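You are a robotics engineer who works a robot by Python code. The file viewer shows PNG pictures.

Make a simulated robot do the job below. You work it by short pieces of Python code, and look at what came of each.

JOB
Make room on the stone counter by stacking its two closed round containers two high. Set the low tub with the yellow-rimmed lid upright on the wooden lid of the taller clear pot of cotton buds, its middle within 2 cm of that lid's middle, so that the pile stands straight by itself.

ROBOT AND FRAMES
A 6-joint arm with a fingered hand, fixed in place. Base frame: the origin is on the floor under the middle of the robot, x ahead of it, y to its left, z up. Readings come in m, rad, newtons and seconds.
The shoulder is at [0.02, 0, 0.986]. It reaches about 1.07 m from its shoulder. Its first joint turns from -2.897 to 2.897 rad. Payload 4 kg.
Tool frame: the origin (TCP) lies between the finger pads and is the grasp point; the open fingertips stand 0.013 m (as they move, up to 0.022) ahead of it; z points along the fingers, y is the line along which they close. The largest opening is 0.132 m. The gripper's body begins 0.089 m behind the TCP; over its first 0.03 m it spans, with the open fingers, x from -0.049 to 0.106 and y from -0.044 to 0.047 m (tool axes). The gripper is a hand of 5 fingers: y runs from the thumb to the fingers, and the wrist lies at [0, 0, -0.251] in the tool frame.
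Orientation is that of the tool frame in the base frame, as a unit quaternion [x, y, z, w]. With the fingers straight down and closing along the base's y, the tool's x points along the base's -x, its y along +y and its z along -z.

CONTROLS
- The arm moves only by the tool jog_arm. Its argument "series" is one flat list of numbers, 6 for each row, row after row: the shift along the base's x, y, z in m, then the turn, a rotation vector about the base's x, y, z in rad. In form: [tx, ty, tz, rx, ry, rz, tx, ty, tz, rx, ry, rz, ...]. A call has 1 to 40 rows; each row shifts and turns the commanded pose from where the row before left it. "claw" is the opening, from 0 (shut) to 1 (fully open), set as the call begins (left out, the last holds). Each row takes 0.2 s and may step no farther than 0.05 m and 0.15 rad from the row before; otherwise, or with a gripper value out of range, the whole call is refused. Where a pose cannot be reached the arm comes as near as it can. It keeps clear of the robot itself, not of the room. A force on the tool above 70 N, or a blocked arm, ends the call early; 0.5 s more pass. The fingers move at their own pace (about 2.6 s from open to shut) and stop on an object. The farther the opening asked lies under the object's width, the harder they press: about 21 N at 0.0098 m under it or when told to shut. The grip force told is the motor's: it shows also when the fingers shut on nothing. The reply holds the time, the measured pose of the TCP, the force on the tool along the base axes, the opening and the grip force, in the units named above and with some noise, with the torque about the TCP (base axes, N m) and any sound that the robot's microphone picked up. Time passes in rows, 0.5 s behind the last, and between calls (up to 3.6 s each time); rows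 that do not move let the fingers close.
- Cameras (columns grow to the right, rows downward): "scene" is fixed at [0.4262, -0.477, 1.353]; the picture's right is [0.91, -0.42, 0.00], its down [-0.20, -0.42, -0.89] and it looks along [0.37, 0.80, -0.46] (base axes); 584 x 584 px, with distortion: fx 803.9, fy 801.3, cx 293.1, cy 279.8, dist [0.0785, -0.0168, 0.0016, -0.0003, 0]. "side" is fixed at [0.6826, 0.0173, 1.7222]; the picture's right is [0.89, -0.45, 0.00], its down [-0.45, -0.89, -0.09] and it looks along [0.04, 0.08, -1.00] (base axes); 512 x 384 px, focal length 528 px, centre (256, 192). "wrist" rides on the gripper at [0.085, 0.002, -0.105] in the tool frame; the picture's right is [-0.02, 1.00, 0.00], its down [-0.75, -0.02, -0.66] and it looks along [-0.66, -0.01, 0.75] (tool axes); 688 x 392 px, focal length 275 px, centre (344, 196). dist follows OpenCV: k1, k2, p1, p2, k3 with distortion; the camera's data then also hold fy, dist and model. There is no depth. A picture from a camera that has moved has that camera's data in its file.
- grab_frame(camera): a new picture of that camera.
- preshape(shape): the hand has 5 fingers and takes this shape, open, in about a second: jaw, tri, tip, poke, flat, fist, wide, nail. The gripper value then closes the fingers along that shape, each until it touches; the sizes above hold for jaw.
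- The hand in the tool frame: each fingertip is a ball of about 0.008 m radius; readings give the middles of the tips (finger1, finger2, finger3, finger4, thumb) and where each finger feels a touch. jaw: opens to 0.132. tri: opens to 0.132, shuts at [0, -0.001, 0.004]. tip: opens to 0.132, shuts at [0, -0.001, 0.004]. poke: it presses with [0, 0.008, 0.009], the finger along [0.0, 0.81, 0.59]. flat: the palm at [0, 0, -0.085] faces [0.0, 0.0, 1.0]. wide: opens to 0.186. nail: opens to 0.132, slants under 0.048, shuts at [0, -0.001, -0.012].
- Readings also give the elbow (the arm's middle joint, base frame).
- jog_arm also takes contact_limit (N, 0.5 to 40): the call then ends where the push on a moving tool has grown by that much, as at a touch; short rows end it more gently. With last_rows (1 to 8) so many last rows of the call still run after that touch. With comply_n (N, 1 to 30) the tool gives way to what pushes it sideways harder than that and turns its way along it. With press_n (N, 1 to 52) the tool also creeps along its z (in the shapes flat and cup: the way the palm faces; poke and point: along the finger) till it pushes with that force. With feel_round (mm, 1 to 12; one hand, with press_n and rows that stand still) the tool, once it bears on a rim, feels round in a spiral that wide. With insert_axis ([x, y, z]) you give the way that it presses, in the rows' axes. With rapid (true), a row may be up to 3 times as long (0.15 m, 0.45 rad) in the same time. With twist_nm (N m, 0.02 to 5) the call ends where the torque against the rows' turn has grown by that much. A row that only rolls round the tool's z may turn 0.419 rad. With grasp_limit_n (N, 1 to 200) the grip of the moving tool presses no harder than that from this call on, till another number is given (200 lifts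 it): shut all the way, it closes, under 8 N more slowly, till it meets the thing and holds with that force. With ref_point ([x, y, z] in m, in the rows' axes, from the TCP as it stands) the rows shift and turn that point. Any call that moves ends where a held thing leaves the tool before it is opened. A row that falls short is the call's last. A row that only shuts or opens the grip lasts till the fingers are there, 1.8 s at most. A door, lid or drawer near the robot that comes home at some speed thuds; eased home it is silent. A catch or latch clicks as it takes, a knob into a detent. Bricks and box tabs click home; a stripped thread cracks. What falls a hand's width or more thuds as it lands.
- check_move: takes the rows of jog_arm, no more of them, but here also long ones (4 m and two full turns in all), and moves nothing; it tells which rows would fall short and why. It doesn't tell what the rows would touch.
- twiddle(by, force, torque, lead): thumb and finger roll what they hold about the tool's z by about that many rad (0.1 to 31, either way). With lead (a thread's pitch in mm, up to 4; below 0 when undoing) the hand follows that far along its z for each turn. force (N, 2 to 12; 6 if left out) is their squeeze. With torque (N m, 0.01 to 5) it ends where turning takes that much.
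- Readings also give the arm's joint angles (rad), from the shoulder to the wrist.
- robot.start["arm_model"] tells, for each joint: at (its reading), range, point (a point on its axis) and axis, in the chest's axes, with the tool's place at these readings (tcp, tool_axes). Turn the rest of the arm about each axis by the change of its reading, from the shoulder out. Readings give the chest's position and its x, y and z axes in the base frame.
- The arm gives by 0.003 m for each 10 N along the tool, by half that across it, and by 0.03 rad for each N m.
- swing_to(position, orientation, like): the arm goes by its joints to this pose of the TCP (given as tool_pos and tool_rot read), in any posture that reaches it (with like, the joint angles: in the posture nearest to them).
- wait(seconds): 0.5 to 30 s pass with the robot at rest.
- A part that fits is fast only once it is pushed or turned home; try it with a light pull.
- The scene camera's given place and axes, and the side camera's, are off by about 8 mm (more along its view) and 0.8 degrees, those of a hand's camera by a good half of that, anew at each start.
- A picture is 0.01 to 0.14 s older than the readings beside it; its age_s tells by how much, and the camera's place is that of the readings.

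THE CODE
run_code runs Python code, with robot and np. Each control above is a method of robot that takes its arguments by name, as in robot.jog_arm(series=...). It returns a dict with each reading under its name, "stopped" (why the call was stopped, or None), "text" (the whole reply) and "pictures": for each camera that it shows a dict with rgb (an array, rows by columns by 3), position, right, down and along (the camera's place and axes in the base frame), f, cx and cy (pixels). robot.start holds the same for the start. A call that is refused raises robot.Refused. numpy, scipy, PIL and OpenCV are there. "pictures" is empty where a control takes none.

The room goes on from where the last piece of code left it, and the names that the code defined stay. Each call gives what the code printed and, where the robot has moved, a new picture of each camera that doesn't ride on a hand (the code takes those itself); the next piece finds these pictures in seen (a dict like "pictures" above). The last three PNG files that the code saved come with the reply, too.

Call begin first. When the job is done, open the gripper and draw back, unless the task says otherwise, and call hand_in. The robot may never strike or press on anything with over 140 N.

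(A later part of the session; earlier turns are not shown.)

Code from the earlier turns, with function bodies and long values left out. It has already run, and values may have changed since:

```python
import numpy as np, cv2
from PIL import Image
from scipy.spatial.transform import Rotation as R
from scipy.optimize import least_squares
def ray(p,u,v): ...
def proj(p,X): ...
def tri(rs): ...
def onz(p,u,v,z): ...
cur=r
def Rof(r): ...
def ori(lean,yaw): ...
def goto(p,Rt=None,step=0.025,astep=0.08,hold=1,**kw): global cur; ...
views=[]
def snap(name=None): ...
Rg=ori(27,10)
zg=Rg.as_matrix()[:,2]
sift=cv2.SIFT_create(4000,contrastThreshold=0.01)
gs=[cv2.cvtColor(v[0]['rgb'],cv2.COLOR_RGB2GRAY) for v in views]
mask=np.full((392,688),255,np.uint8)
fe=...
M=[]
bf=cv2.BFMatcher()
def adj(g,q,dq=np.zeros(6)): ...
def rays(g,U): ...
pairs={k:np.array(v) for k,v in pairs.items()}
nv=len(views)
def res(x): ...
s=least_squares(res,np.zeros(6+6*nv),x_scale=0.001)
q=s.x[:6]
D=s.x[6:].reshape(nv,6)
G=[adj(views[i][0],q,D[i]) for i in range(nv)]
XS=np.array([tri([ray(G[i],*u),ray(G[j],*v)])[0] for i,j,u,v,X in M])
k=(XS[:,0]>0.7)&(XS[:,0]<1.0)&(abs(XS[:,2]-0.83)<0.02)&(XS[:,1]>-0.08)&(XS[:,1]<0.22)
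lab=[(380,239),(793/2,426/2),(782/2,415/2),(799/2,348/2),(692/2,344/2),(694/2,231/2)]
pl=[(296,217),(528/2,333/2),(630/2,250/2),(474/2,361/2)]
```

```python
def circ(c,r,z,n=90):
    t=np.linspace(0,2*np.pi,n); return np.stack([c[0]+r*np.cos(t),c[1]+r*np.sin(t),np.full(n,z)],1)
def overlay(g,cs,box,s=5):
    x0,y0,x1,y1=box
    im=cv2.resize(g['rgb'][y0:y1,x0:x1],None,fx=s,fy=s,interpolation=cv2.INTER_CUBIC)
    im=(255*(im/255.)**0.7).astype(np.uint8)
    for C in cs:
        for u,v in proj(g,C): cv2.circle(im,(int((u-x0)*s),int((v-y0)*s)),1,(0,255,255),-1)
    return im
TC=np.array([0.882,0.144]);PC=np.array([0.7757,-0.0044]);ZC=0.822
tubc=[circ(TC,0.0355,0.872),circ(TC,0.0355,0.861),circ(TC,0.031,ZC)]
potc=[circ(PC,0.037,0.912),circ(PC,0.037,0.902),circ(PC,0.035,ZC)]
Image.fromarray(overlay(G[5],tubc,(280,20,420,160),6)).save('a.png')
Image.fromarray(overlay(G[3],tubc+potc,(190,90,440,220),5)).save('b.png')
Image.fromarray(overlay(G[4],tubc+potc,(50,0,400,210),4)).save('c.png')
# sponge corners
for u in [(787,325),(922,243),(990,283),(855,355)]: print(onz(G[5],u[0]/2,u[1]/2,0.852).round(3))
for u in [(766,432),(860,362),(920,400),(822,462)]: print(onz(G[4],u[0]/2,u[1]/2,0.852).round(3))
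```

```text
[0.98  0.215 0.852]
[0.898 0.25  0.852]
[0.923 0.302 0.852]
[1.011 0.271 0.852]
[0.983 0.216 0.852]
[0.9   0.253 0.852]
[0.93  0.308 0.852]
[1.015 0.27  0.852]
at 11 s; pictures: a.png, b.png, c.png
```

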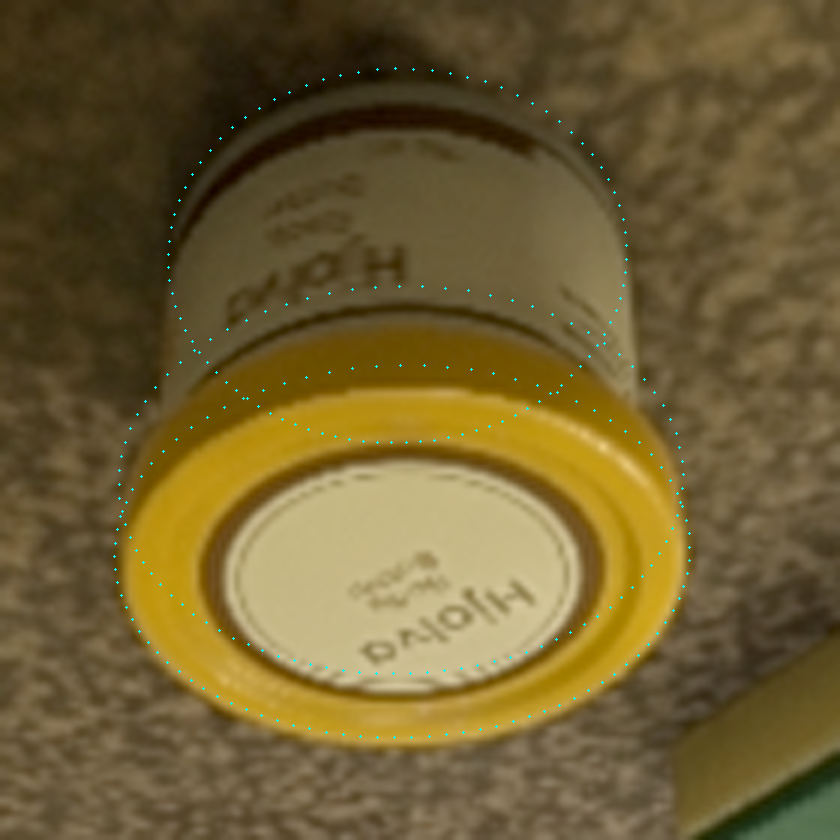

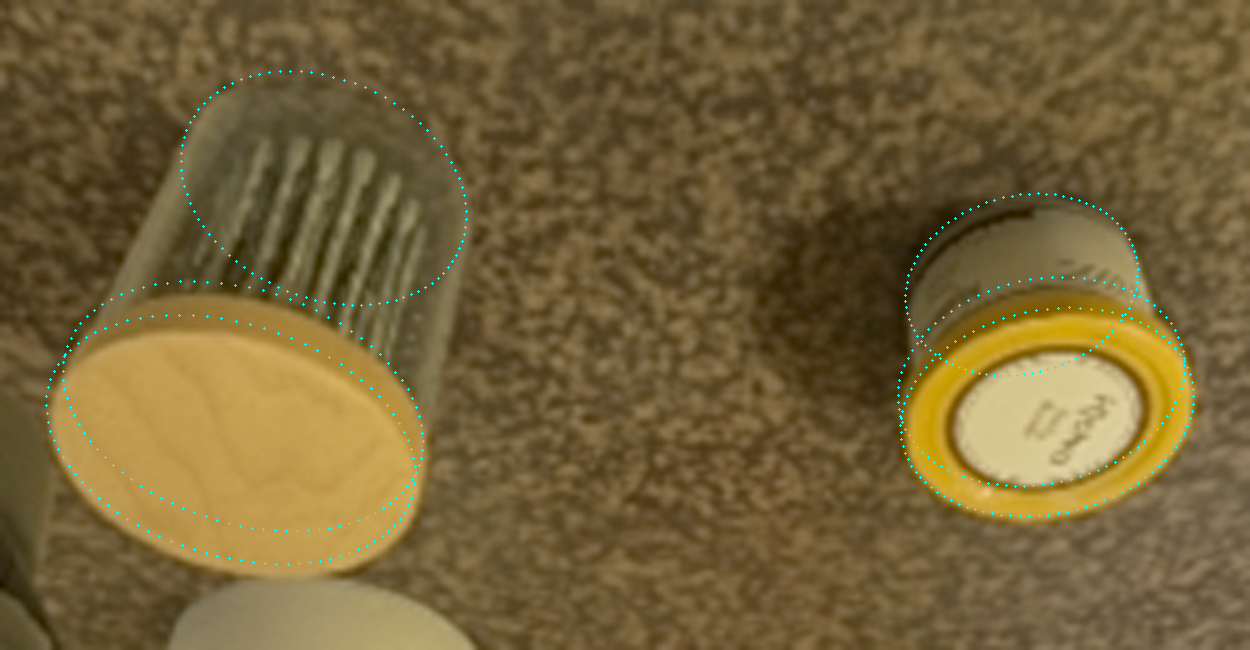

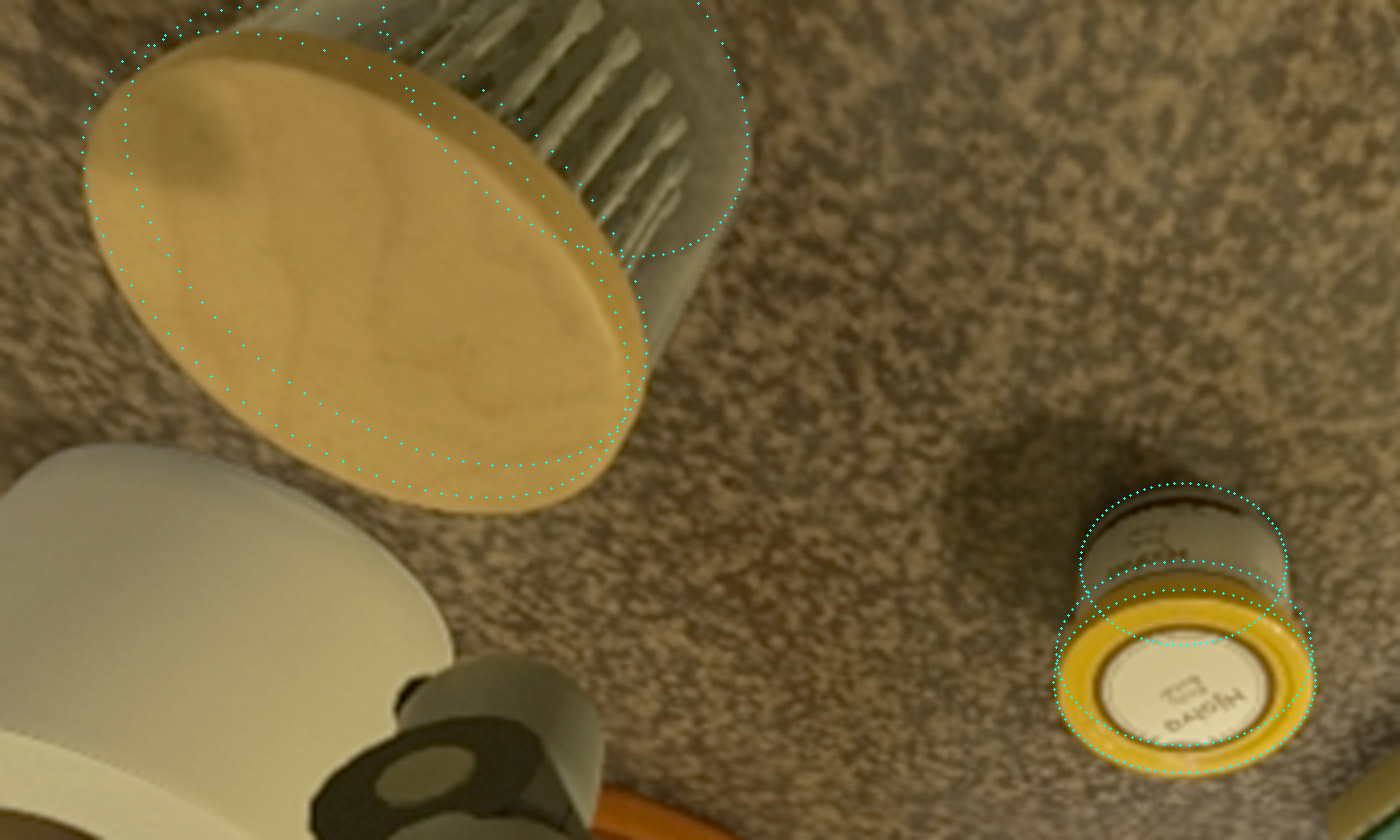

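```python
TC=np.array([0.8835,0.144]);PC=np.array([0.778,-0.005])
cur=robot.jog_arm(series=[0.0]*6*8,claw=0.48); print(cur['text'])
g=robot.grab_frame(camera='wrist')['pictures']['wrist']
Image.fromarray((255*(g['rgb']/255.)**0.6).astype(np.uint8)).resize((1376,784),Image.LANCZOS).save('a.png')
s_=robot.grab_frame(camera='scene')['pictures']['scene']
Image.fromarray((255*(s_['rgb'][170:400,250:490]/255.)**0.6).astype(np.uint8)).resize((960,920),Image.LANCZOS).save('b.png')
```

```text
t: 14.3
tool_pos: [0.8283, 0.1349, 0.9532]
tool_rot: [-0.085, 0.968, 0.021, 0.235]
force: [0.3, -0.9, 0.1]
mean force: [0.02, -0.04, 0.04]
torque: [0.0, 0.03, 0.01]
gripper_width: 0.0632
grip_force: 0.2
shape: tri
fingertips: [[0.0346, 0.0989, -0.0094], [0.0121, 0.0393, 0.0051], [-0.0126, 0.0393, 0.0056], [-0.0345, 0.0988, -0.0091], [0.0007, -0.0423, 0.0034]]
joint angles: [-0.162, 0.808, 0.0, 1.138, -0.007, 0.721, -1.574]
elbow: [0.3724, 0.0574, 1.2688]
joints allow a turn about the tool's z of: [4.538, -1.396]
chest position: [-0.0005, -0.0011, 0.9861]
chest axes: [[1.0, 0.0, 0.0], [0.0, 1.0, 0.0], [0.0, 0.0, 1.0]]
at 14 s; pictures: scene, side, a.png, b.png
```

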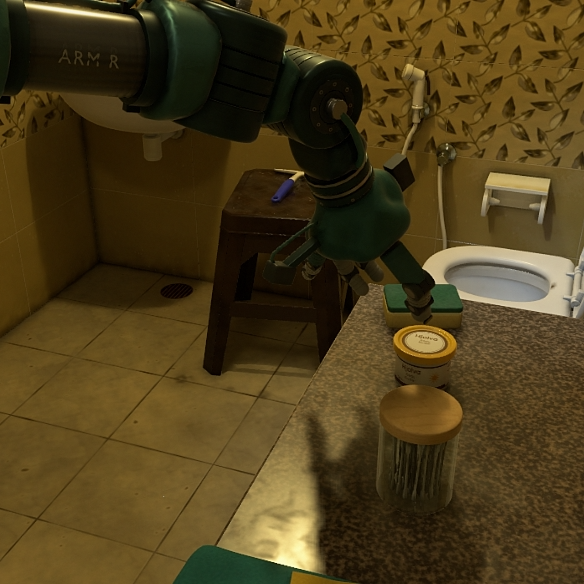

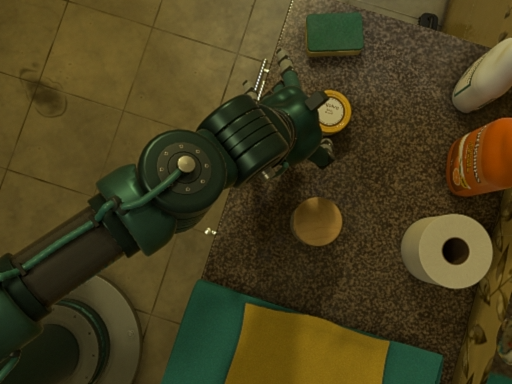

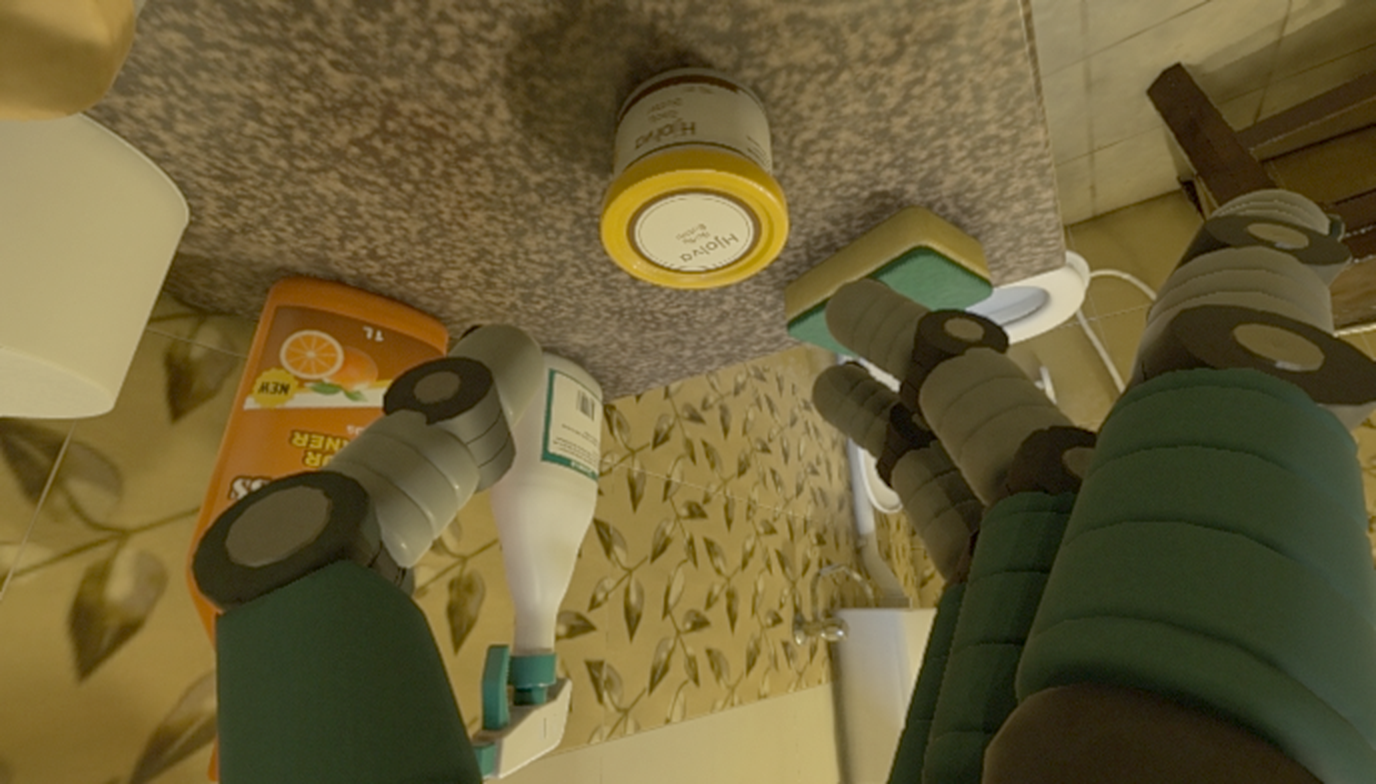

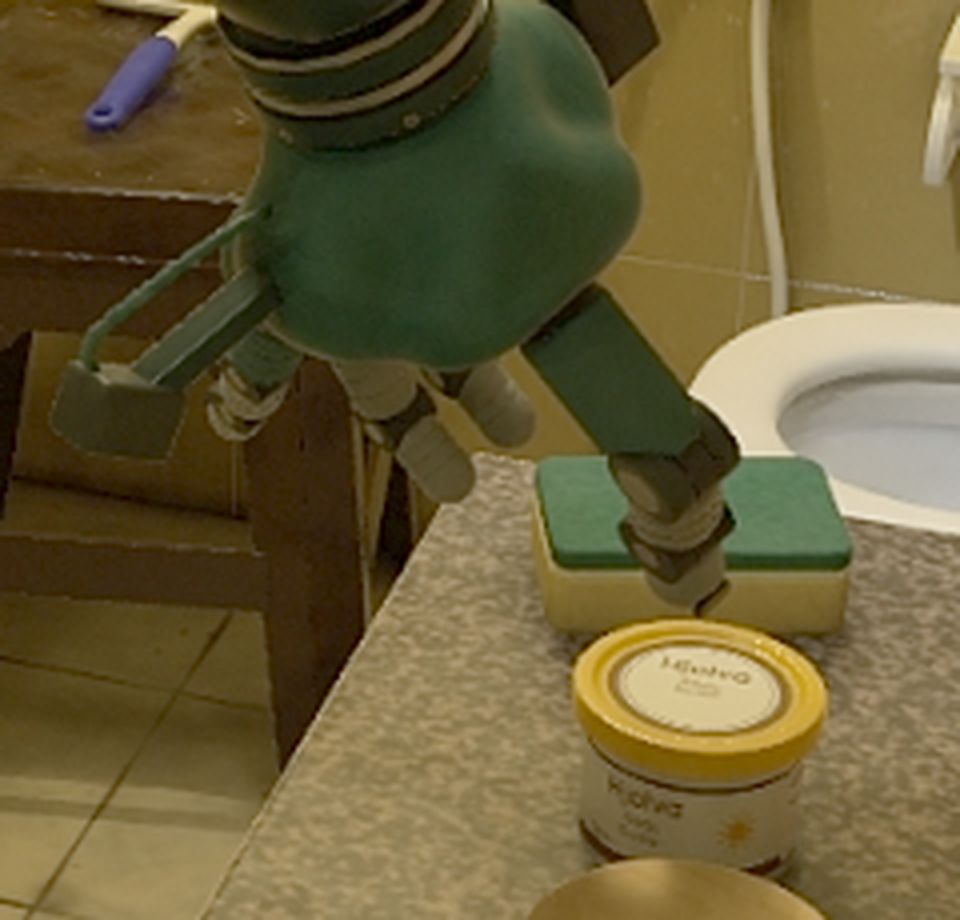

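```python
cur=robot.jog_arm(series=[0.0]*6*5,claw=0.8)
pg=np.array([TC[0],TC[1],0.846])-0.004*zg
goto(pg-0.04*zg,Rg,step=0.01,contact_limit=5)
def look(box=(300,200,540,530)):
    g=robot.grab_frame(camera='wrist')['pictures']['wrist']
    Image.fromarray((255*(g['rgb']/255.)**0.6).astype(np.uint8)).resize((1376,784),Image.LANCZOS).save('a.png')
    s_=robot.grab_frame(camera='scene')['pictures']['scene']
    x0,y0,x1,y1=box
    Image.fromarray((255*(s_['rgb'][y0:y1,x0:x1]/255.)**0.6).astype(np.uint8)).resize(((x1-x0)*4,(y1-y0)*4),Image.LANCZOS).save('b.png')
    return adj(g,q),s_
g,s_=look()
TC2=TC
Image.fromarray(overlay(g,[circ(TC,0.035,0.873),circ(TC,0.035,0.864),circ(TC,0.031,ZC)],(240,40,460,260),4)).save('c.png')
print(cur['text'])
```

```text
pos [0.8631, 0.1395, 0.8849] err [-0.0007 -0.001  -0.0003] rot err [ 0.007 -0.003  0.001] F [-0.1, 0.1, 0.3] stopped None
t: 20.0
tool_pos: [0.8631, 0.1395, 0.8849]
tool_rot: [-0.085, 0.969, 0.017, 0.231]
force: [-0.1, 0.1, 0.3]
torque: [0.01, 0.02, -0.01]
gripper_width: 0.1037
grip_force: 0.0
shape: tri
fingertips: [[0.0346, 0.0989, -0.0094], [0.0119, 0.0597, 0.0061], [-0.0118, 0.0598, 0.0045], [-0.0345, 0.0988, -0.0091], [0.0003, -0.0633, 0.0024]]
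joint angles: [-0.166, 0.963, 0.0, 1.011, 0.002, 0.7, -1.581]
elbow: [0.4132, 0.0644, 1.2112]
joints allow a turn about the tool's z of: [4.538, -1.396]
chest position: [-0.0005, -0.0011, 0.9861]
chest axes: [[1.0, 0.0, 0.0], [0.0, 1.0, 0.0], [0.0, 0.0, 1.0]]
at 20 s; pictures: scene, side, a.png, b.png, c.png
```

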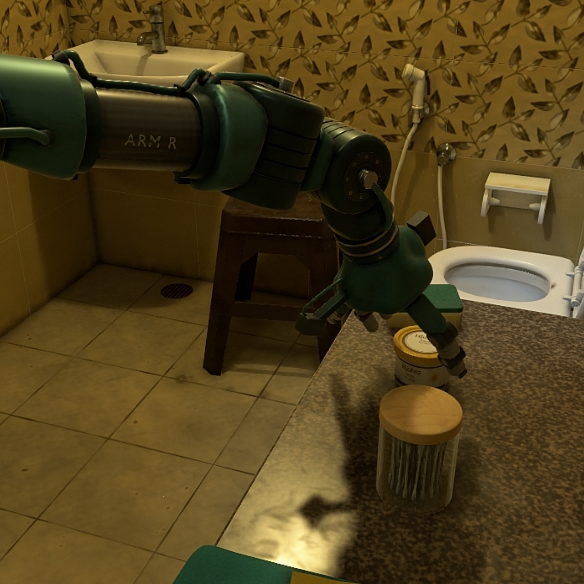

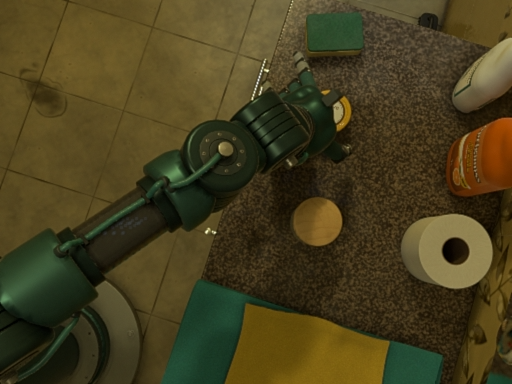

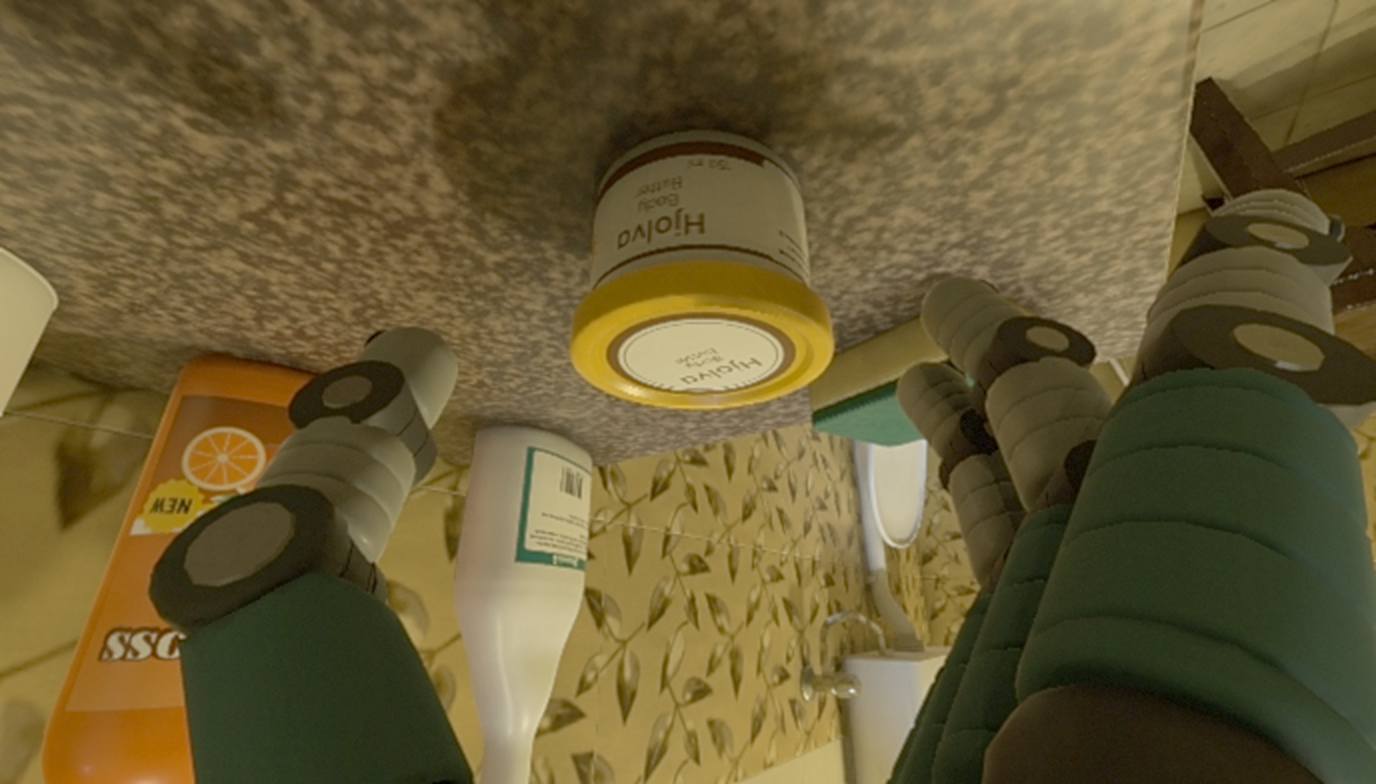

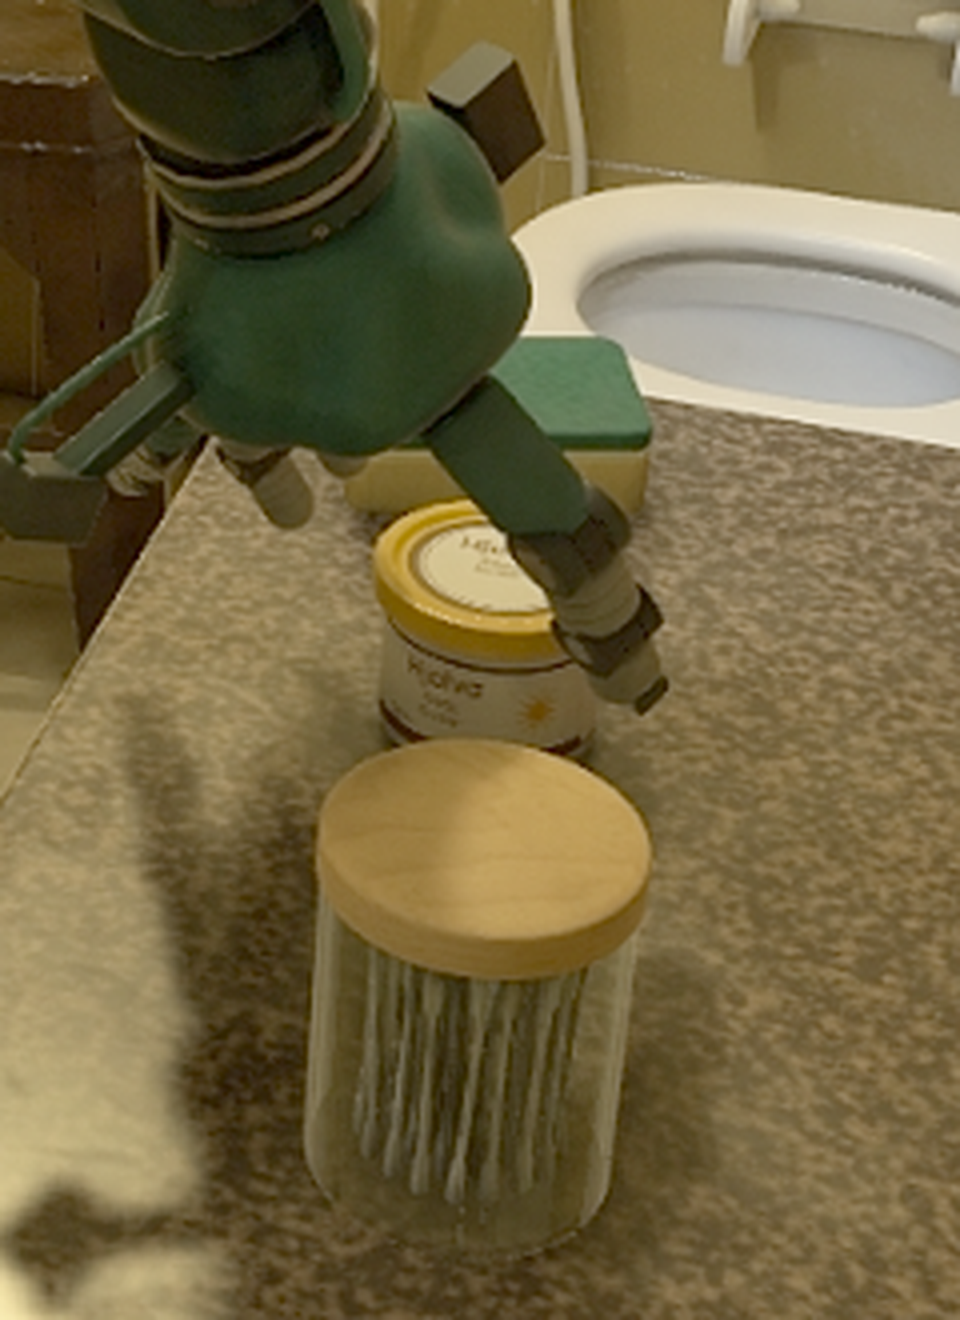

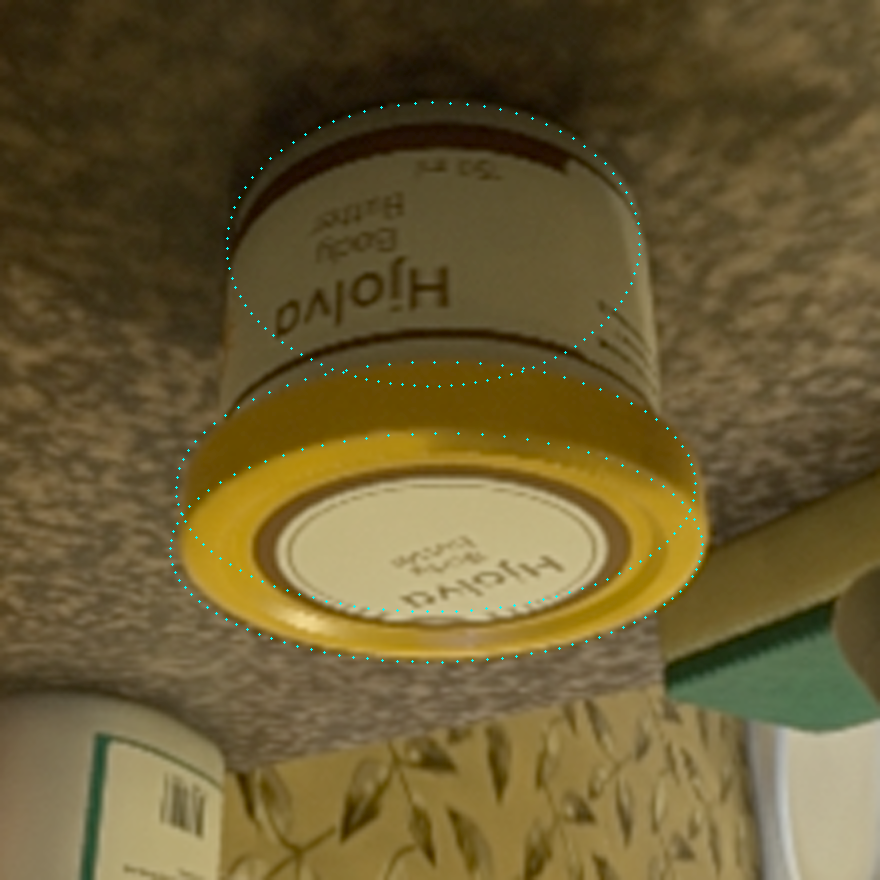

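```python
pg=pg+np.array([0,0.001,0])
goto(pg,Rg,step=0.005,contact_limit=4)
g,s_=look()
def tips(r): return np.array(r['tool_pos'])+Rof(r).apply(np.array(r['fingertips']))
print(tips(cur).round(4))
def ball(g,c,r=0.008):
    d=c-g['position'];d/=np.linalg.norm(d);a=np.cross(d,[0,0,1]);a/=np.linalg.norm(a);b=np.cross(d,a)
    t=np.linspace(0,2*np.pi,30);return c+r*(np.cos(t)[:,None]*a+np.sin(t)[:,None]*b)
Image.fromarray(overlay(g,[circ(TC,0.035,0.873),circ(TC,0.035,0.864),circ(TC,0.031,ZC)]+[ball(g,c) for c in tips(cur)],(150,60,550,330),3)).save('c.png')
print(cur['text'])
```

```text
pos [0.8822, 0.1461, 0.8507] err [0.0005 0.0014 0.0011] rot err [0.    0.001 0.002] F [-0.2, 0.6, 0.9] stopped None
[[0.8306 0.2375 0.8433]
 [0.8642 0.2036 0.8398]
 [0.8843 0.2072 0.852 ]
 [0.8914 0.248  0.8745]
 [0.8939 0.0839 0.8485]]
t: 22.2
tool_pos: [0.8822, 0.1461, 0.8507]
tool_rot: [-0.084, 0.969, 0.02, 0.233]
force: [-0.2, 0.6, 0.9]
torque: [0.01, 0.02, 0.0]
gripper_width: 0.1037
grip_force: 0.0
shape: tri
fingertips: [[0.0346, 0.0989, -0.0094], [0.0119, 0.0597, 0.0061], [-0.0118, 0.0598, 0.0045], [-0.0345, 0.0988, -0.0091], [0.0003, -0.0633, 0.0024]]
joint angles: [-0.166, 1.051, 0.0, 0.922, -0.005, 0.696, -1.573]
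elbow: [0.4276, 0.068, 1.1764]
joints allow a turn about the tool's z of: [4.538, -1.396]
chest position: [-0.0005, -0.0011, 0.9861]
chest axes: [[1.0, 0.0, 0.0], [0.0, 1.0, 0.0], [0.0, 0.0, 1.0]]
at 22 s; pictures: scene, side, a.png, b.png, c.png
```

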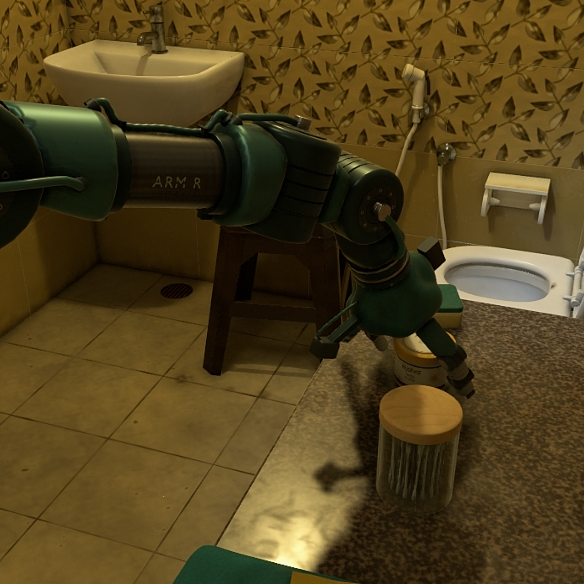

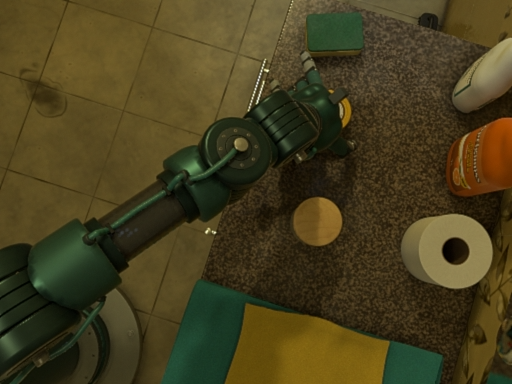

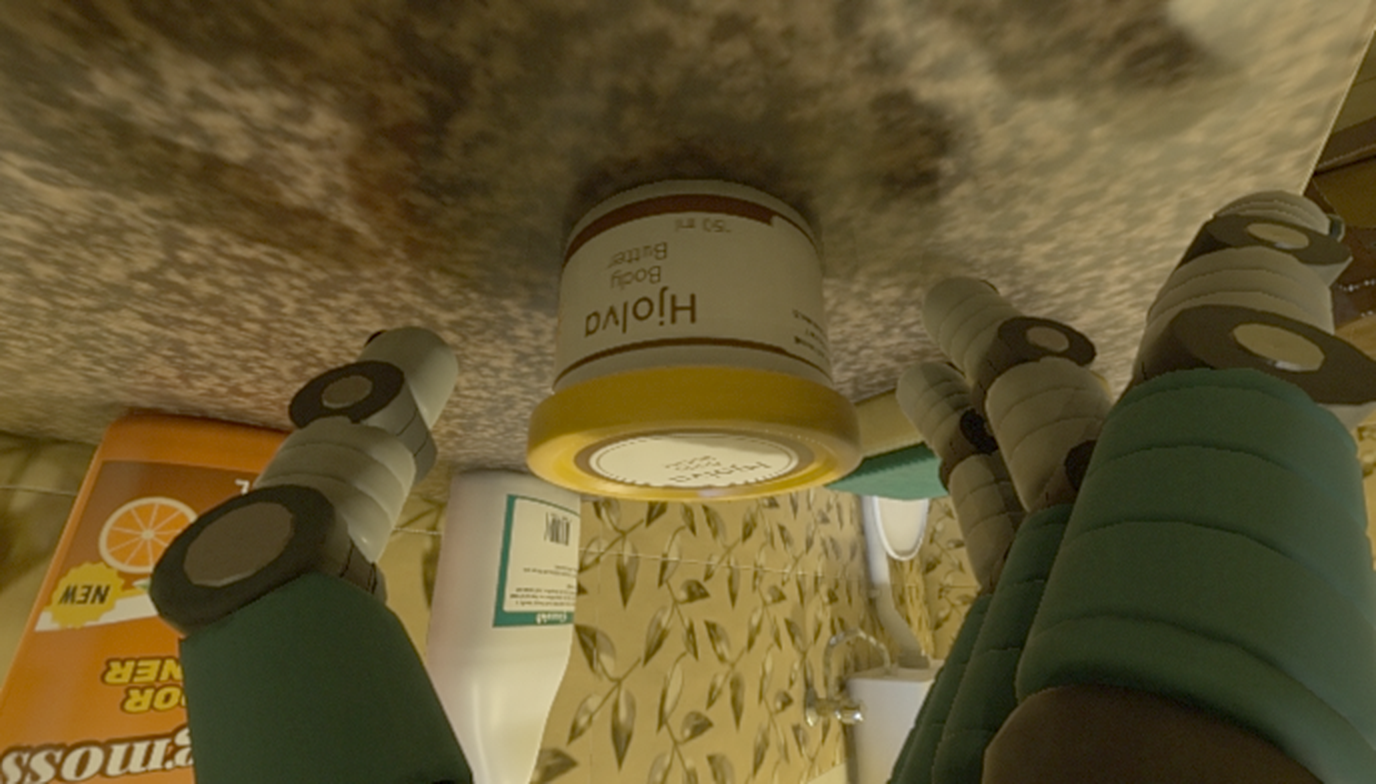

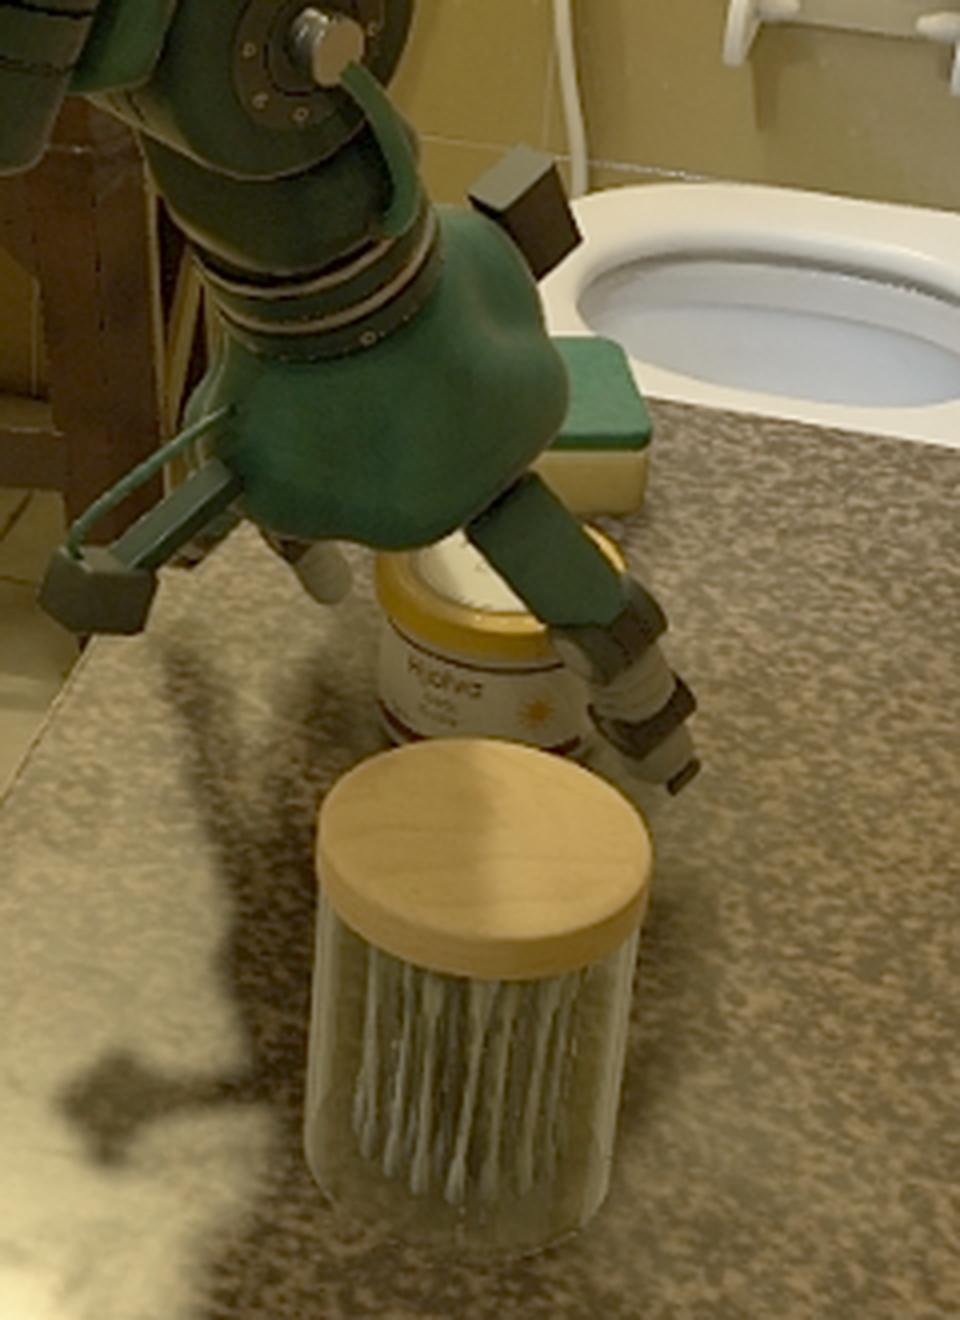

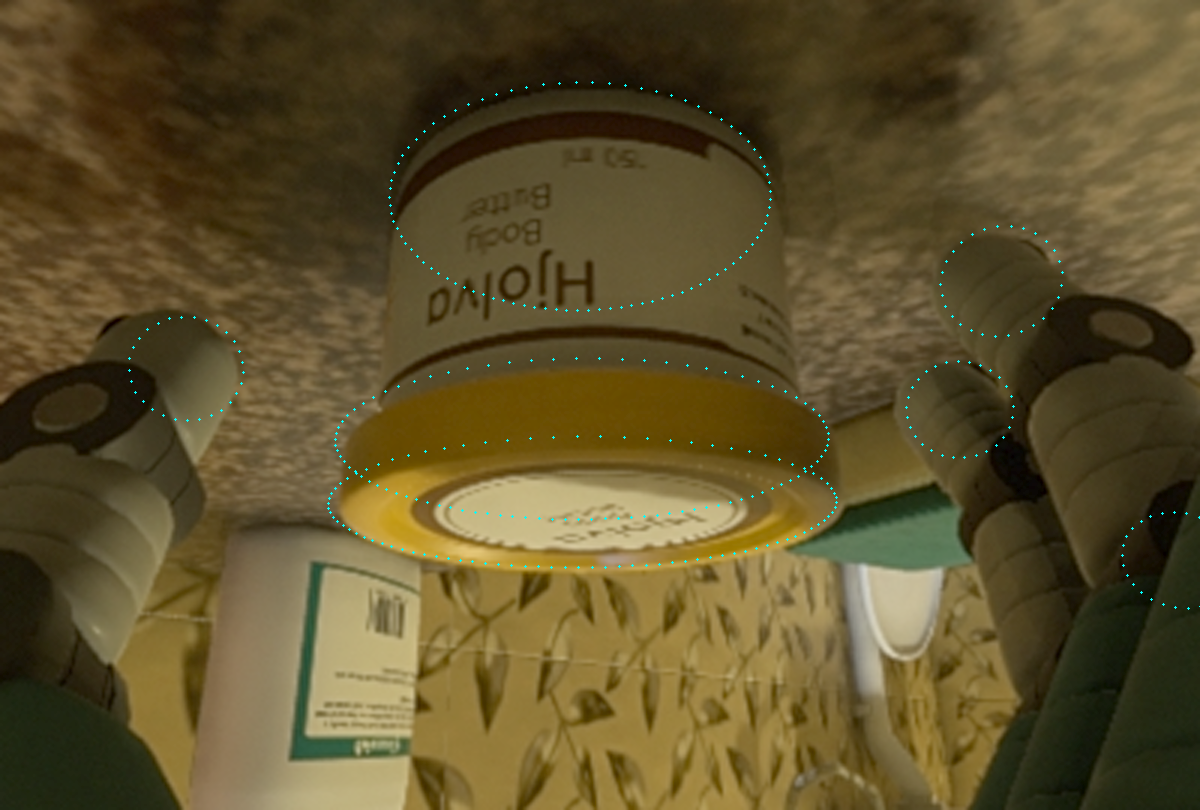

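```python
TC=np.array([0.884,0.1452])
g_before=g; r_before=dict(cur)
cur=robot.jog_arm(series=[0,0,-0.001,0,0,0]+[0.0]*6*4,claw=0.6)
cur=robot.jog_arm(series=[0.0]*6*10,claw=0.0,grasp_limit_n=10)
print(cur['text'])
g,s_=look()
g_grasp=g; r_grasp=dict(cur)
Image.fromarray(overlay(g,[circ(TC,0.035,0.873),circ(TC,0.035,0.864),circ(TC,0.031,ZC)]+[ball(g,c) for c in tips(cur)],(150,60,550,330),3)).save('c.png')
```

```text
t: 27.2
tool_pos: [0.881, 0.1462, 0.8486]
tool_rot: [-0.084, 0.969, 0.021, 0.233]
force: [-0.2, 0.4, 0.4]
mean force: [0.07, 0.16, -0.1]
torque: [0.01, 0.01, 0.01]
gripper_width: 0.0555
grip_force: 9.7
shape: tri
fingertips: [[0.0346, 0.0852, 0.0009], [0.0119, 0.0338, 0.0047], [-0.0117, 0.0355, 0.0052], [-0.0349, 0.0844, 0.0012], [-0.0003, -0.0392, 0.0023]]
touch: [-, [0.0087, 0.0293, 0.0062], [-0.0095, 0.0291, 0.0038], -, [-0.0003, -0.0314, 0.0024]]
joint angles: [-0.166, 1.051, 0.0, 0.923, -0.007, 0.695, -1.573]
elbow: [0.4279, 0.067, 1.1738]
joints allow a turn about the tool's z of: [4.538, -1.396]
chest position: [-0.0005, -0.0011, 0.9861]
chest axes: [[1.0, 0.0, 0.0], [0.0, 1.0, 0.0], [0.0, 0.0, 1.0]]
at 27 s; pictures: scene, side, a.png, b.png, c.png
```

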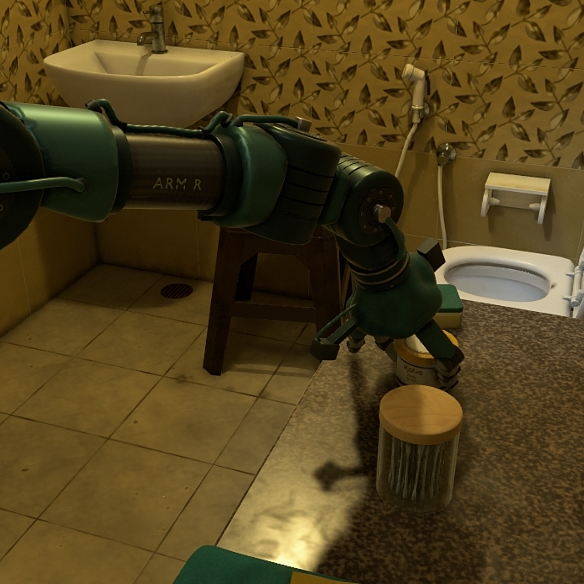

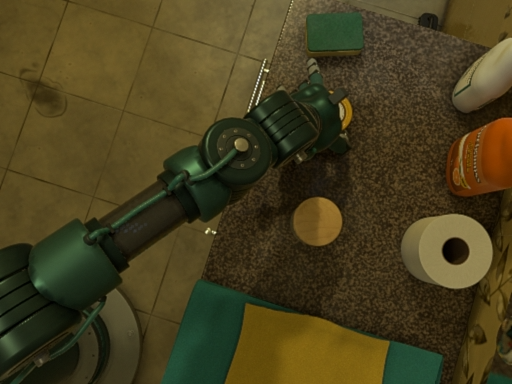

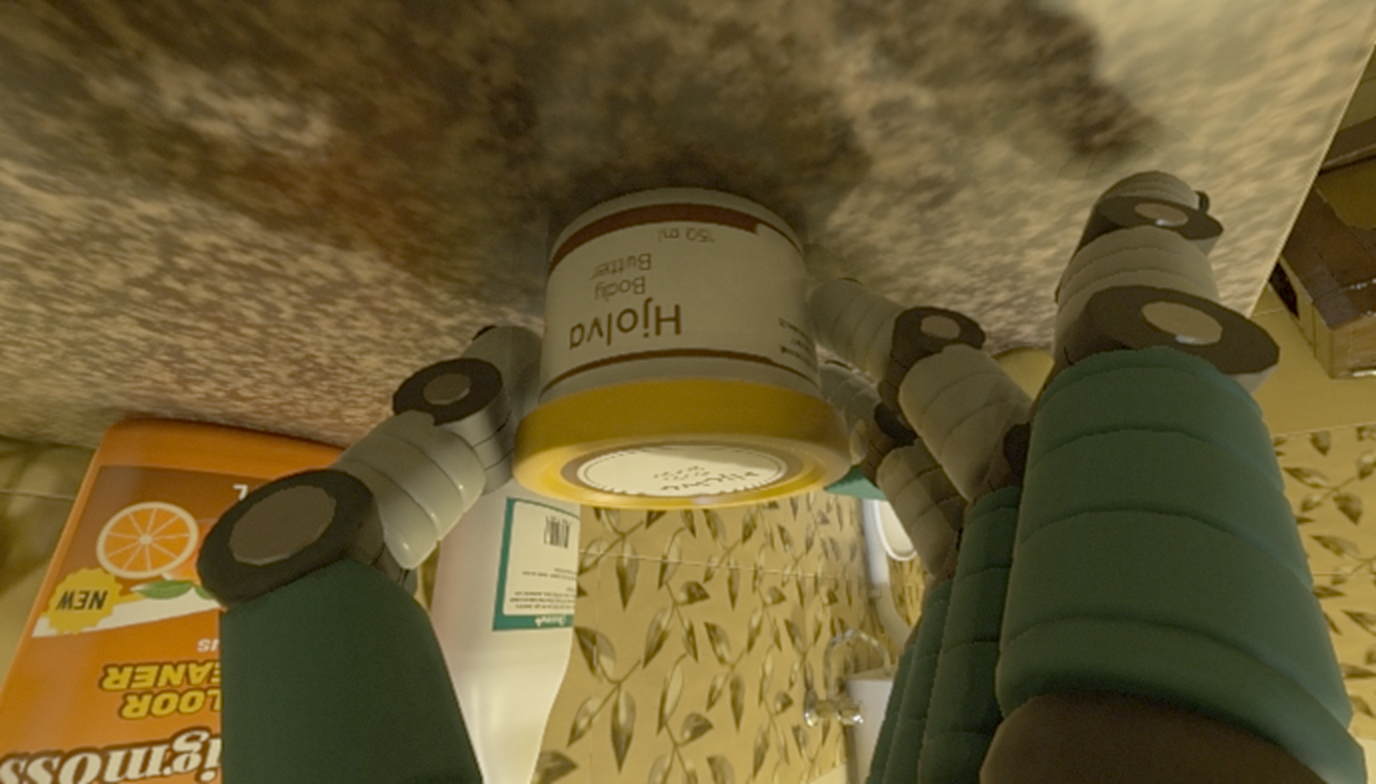

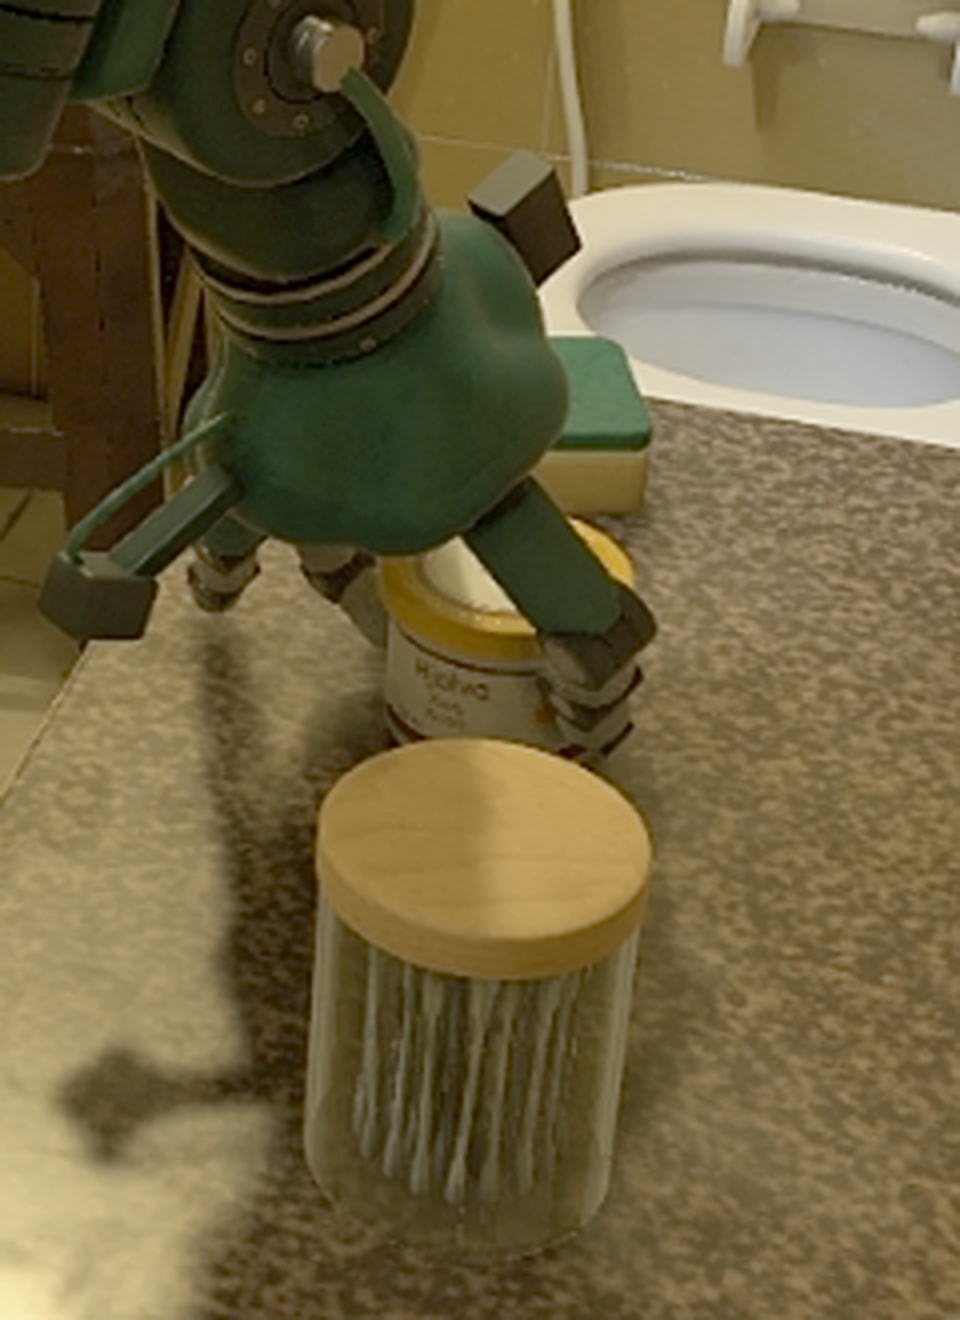

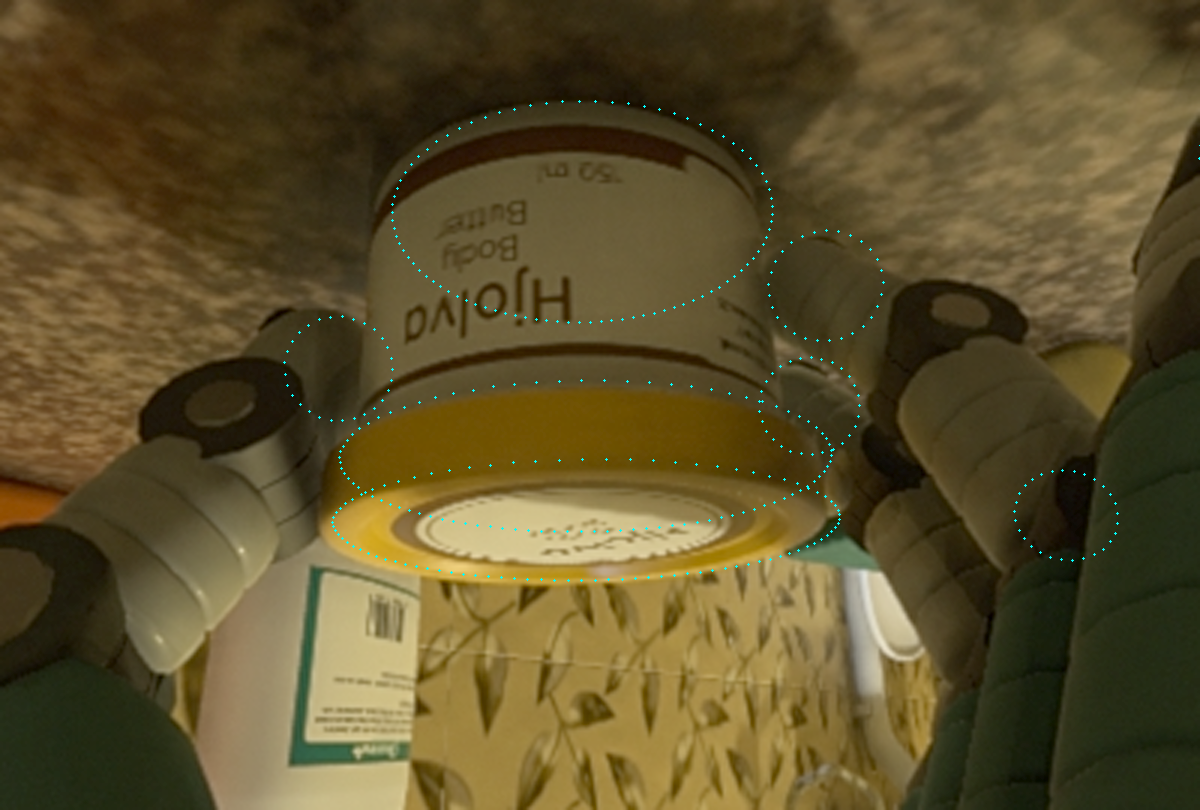

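```python
TCg=np.array([0.8845,0.1430])
Rt_=Rof(r_grasp); pt_=np.array(r_grasp['tool_pos'])
tub_tool=[Rt_.inv().apply(C-pt_) for C in [circ(TCg,0.035,0.873),circ(TCg,0.035,0.864),circ(TCg,0.031,ZC)]]
bot_tool=Rt_.inv().apply(np.r_[TCg,ZC]-pt_); print(bot_tool)
def held(r): return [np.array(r['tool_pos'])+Rof(r).apply(C) for C in tub_tool]
goto(pt_+[0,0,0.02],Rg,step=0.005,hold=4)
print(cur['text'])
g,s_=look()
Image.fromarray(overlay(g,held(cur),(150,60,550,330),3)).save('c.png')
```

```text
[ 0.00951449 -0.00379693  0.02500215]
pos [0.8808, 0.1457, 0.8689] err [-0.0002 -0.0005  0.0003] rot err [0.    0.001 0.002] F [0.9, -0.1, -1.5] stopped None
t: 29.1
tool_pos: [0.8808, 0.1457, 0.8689]
tool_rot: [-0.084, 0.969, 0.02, 0.233]
force: [0.9, -0.1, -1.5]
mean force: [-0.04, 0.22, -1.62]
torque: [0.01, 0.01, 0.0]
gripper_width: 0.055
grip_force: 10.5
shape: tri
fingertips: [[0.0346, 0.0852, 0.0009], [0.0119, 0.0338, 0.0047], [-0.0117, 0.0355, 0.0052], [-0.0349, 0.0844, 0.0012], [-0.0003, -0.0392, 0.0023]]
touch: [-, [0.0091, 0.0285, 0.0061], [-0.0098, 0.0288, 0.0038], -, [0.0001, -0.0324, 0.002]]
joint angles: [-0.166, 1.033, 0.0, 0.904, -0.007, 0.731, -1.573]
elbow: [0.4239, 0.0677, 1.1813]
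joints allow a turn about the tool's z of: [4.538, -1.396]
chest position: [-0.0005, -0.0011, 0.9861]
chest axes: [[1.0, 0.0, 0.0], [0.0, 1.0, 0.0], [0.0, 0.0, 1.0]]
at 29 s; pictures: scene, side, a.png, b.png, c.png
```

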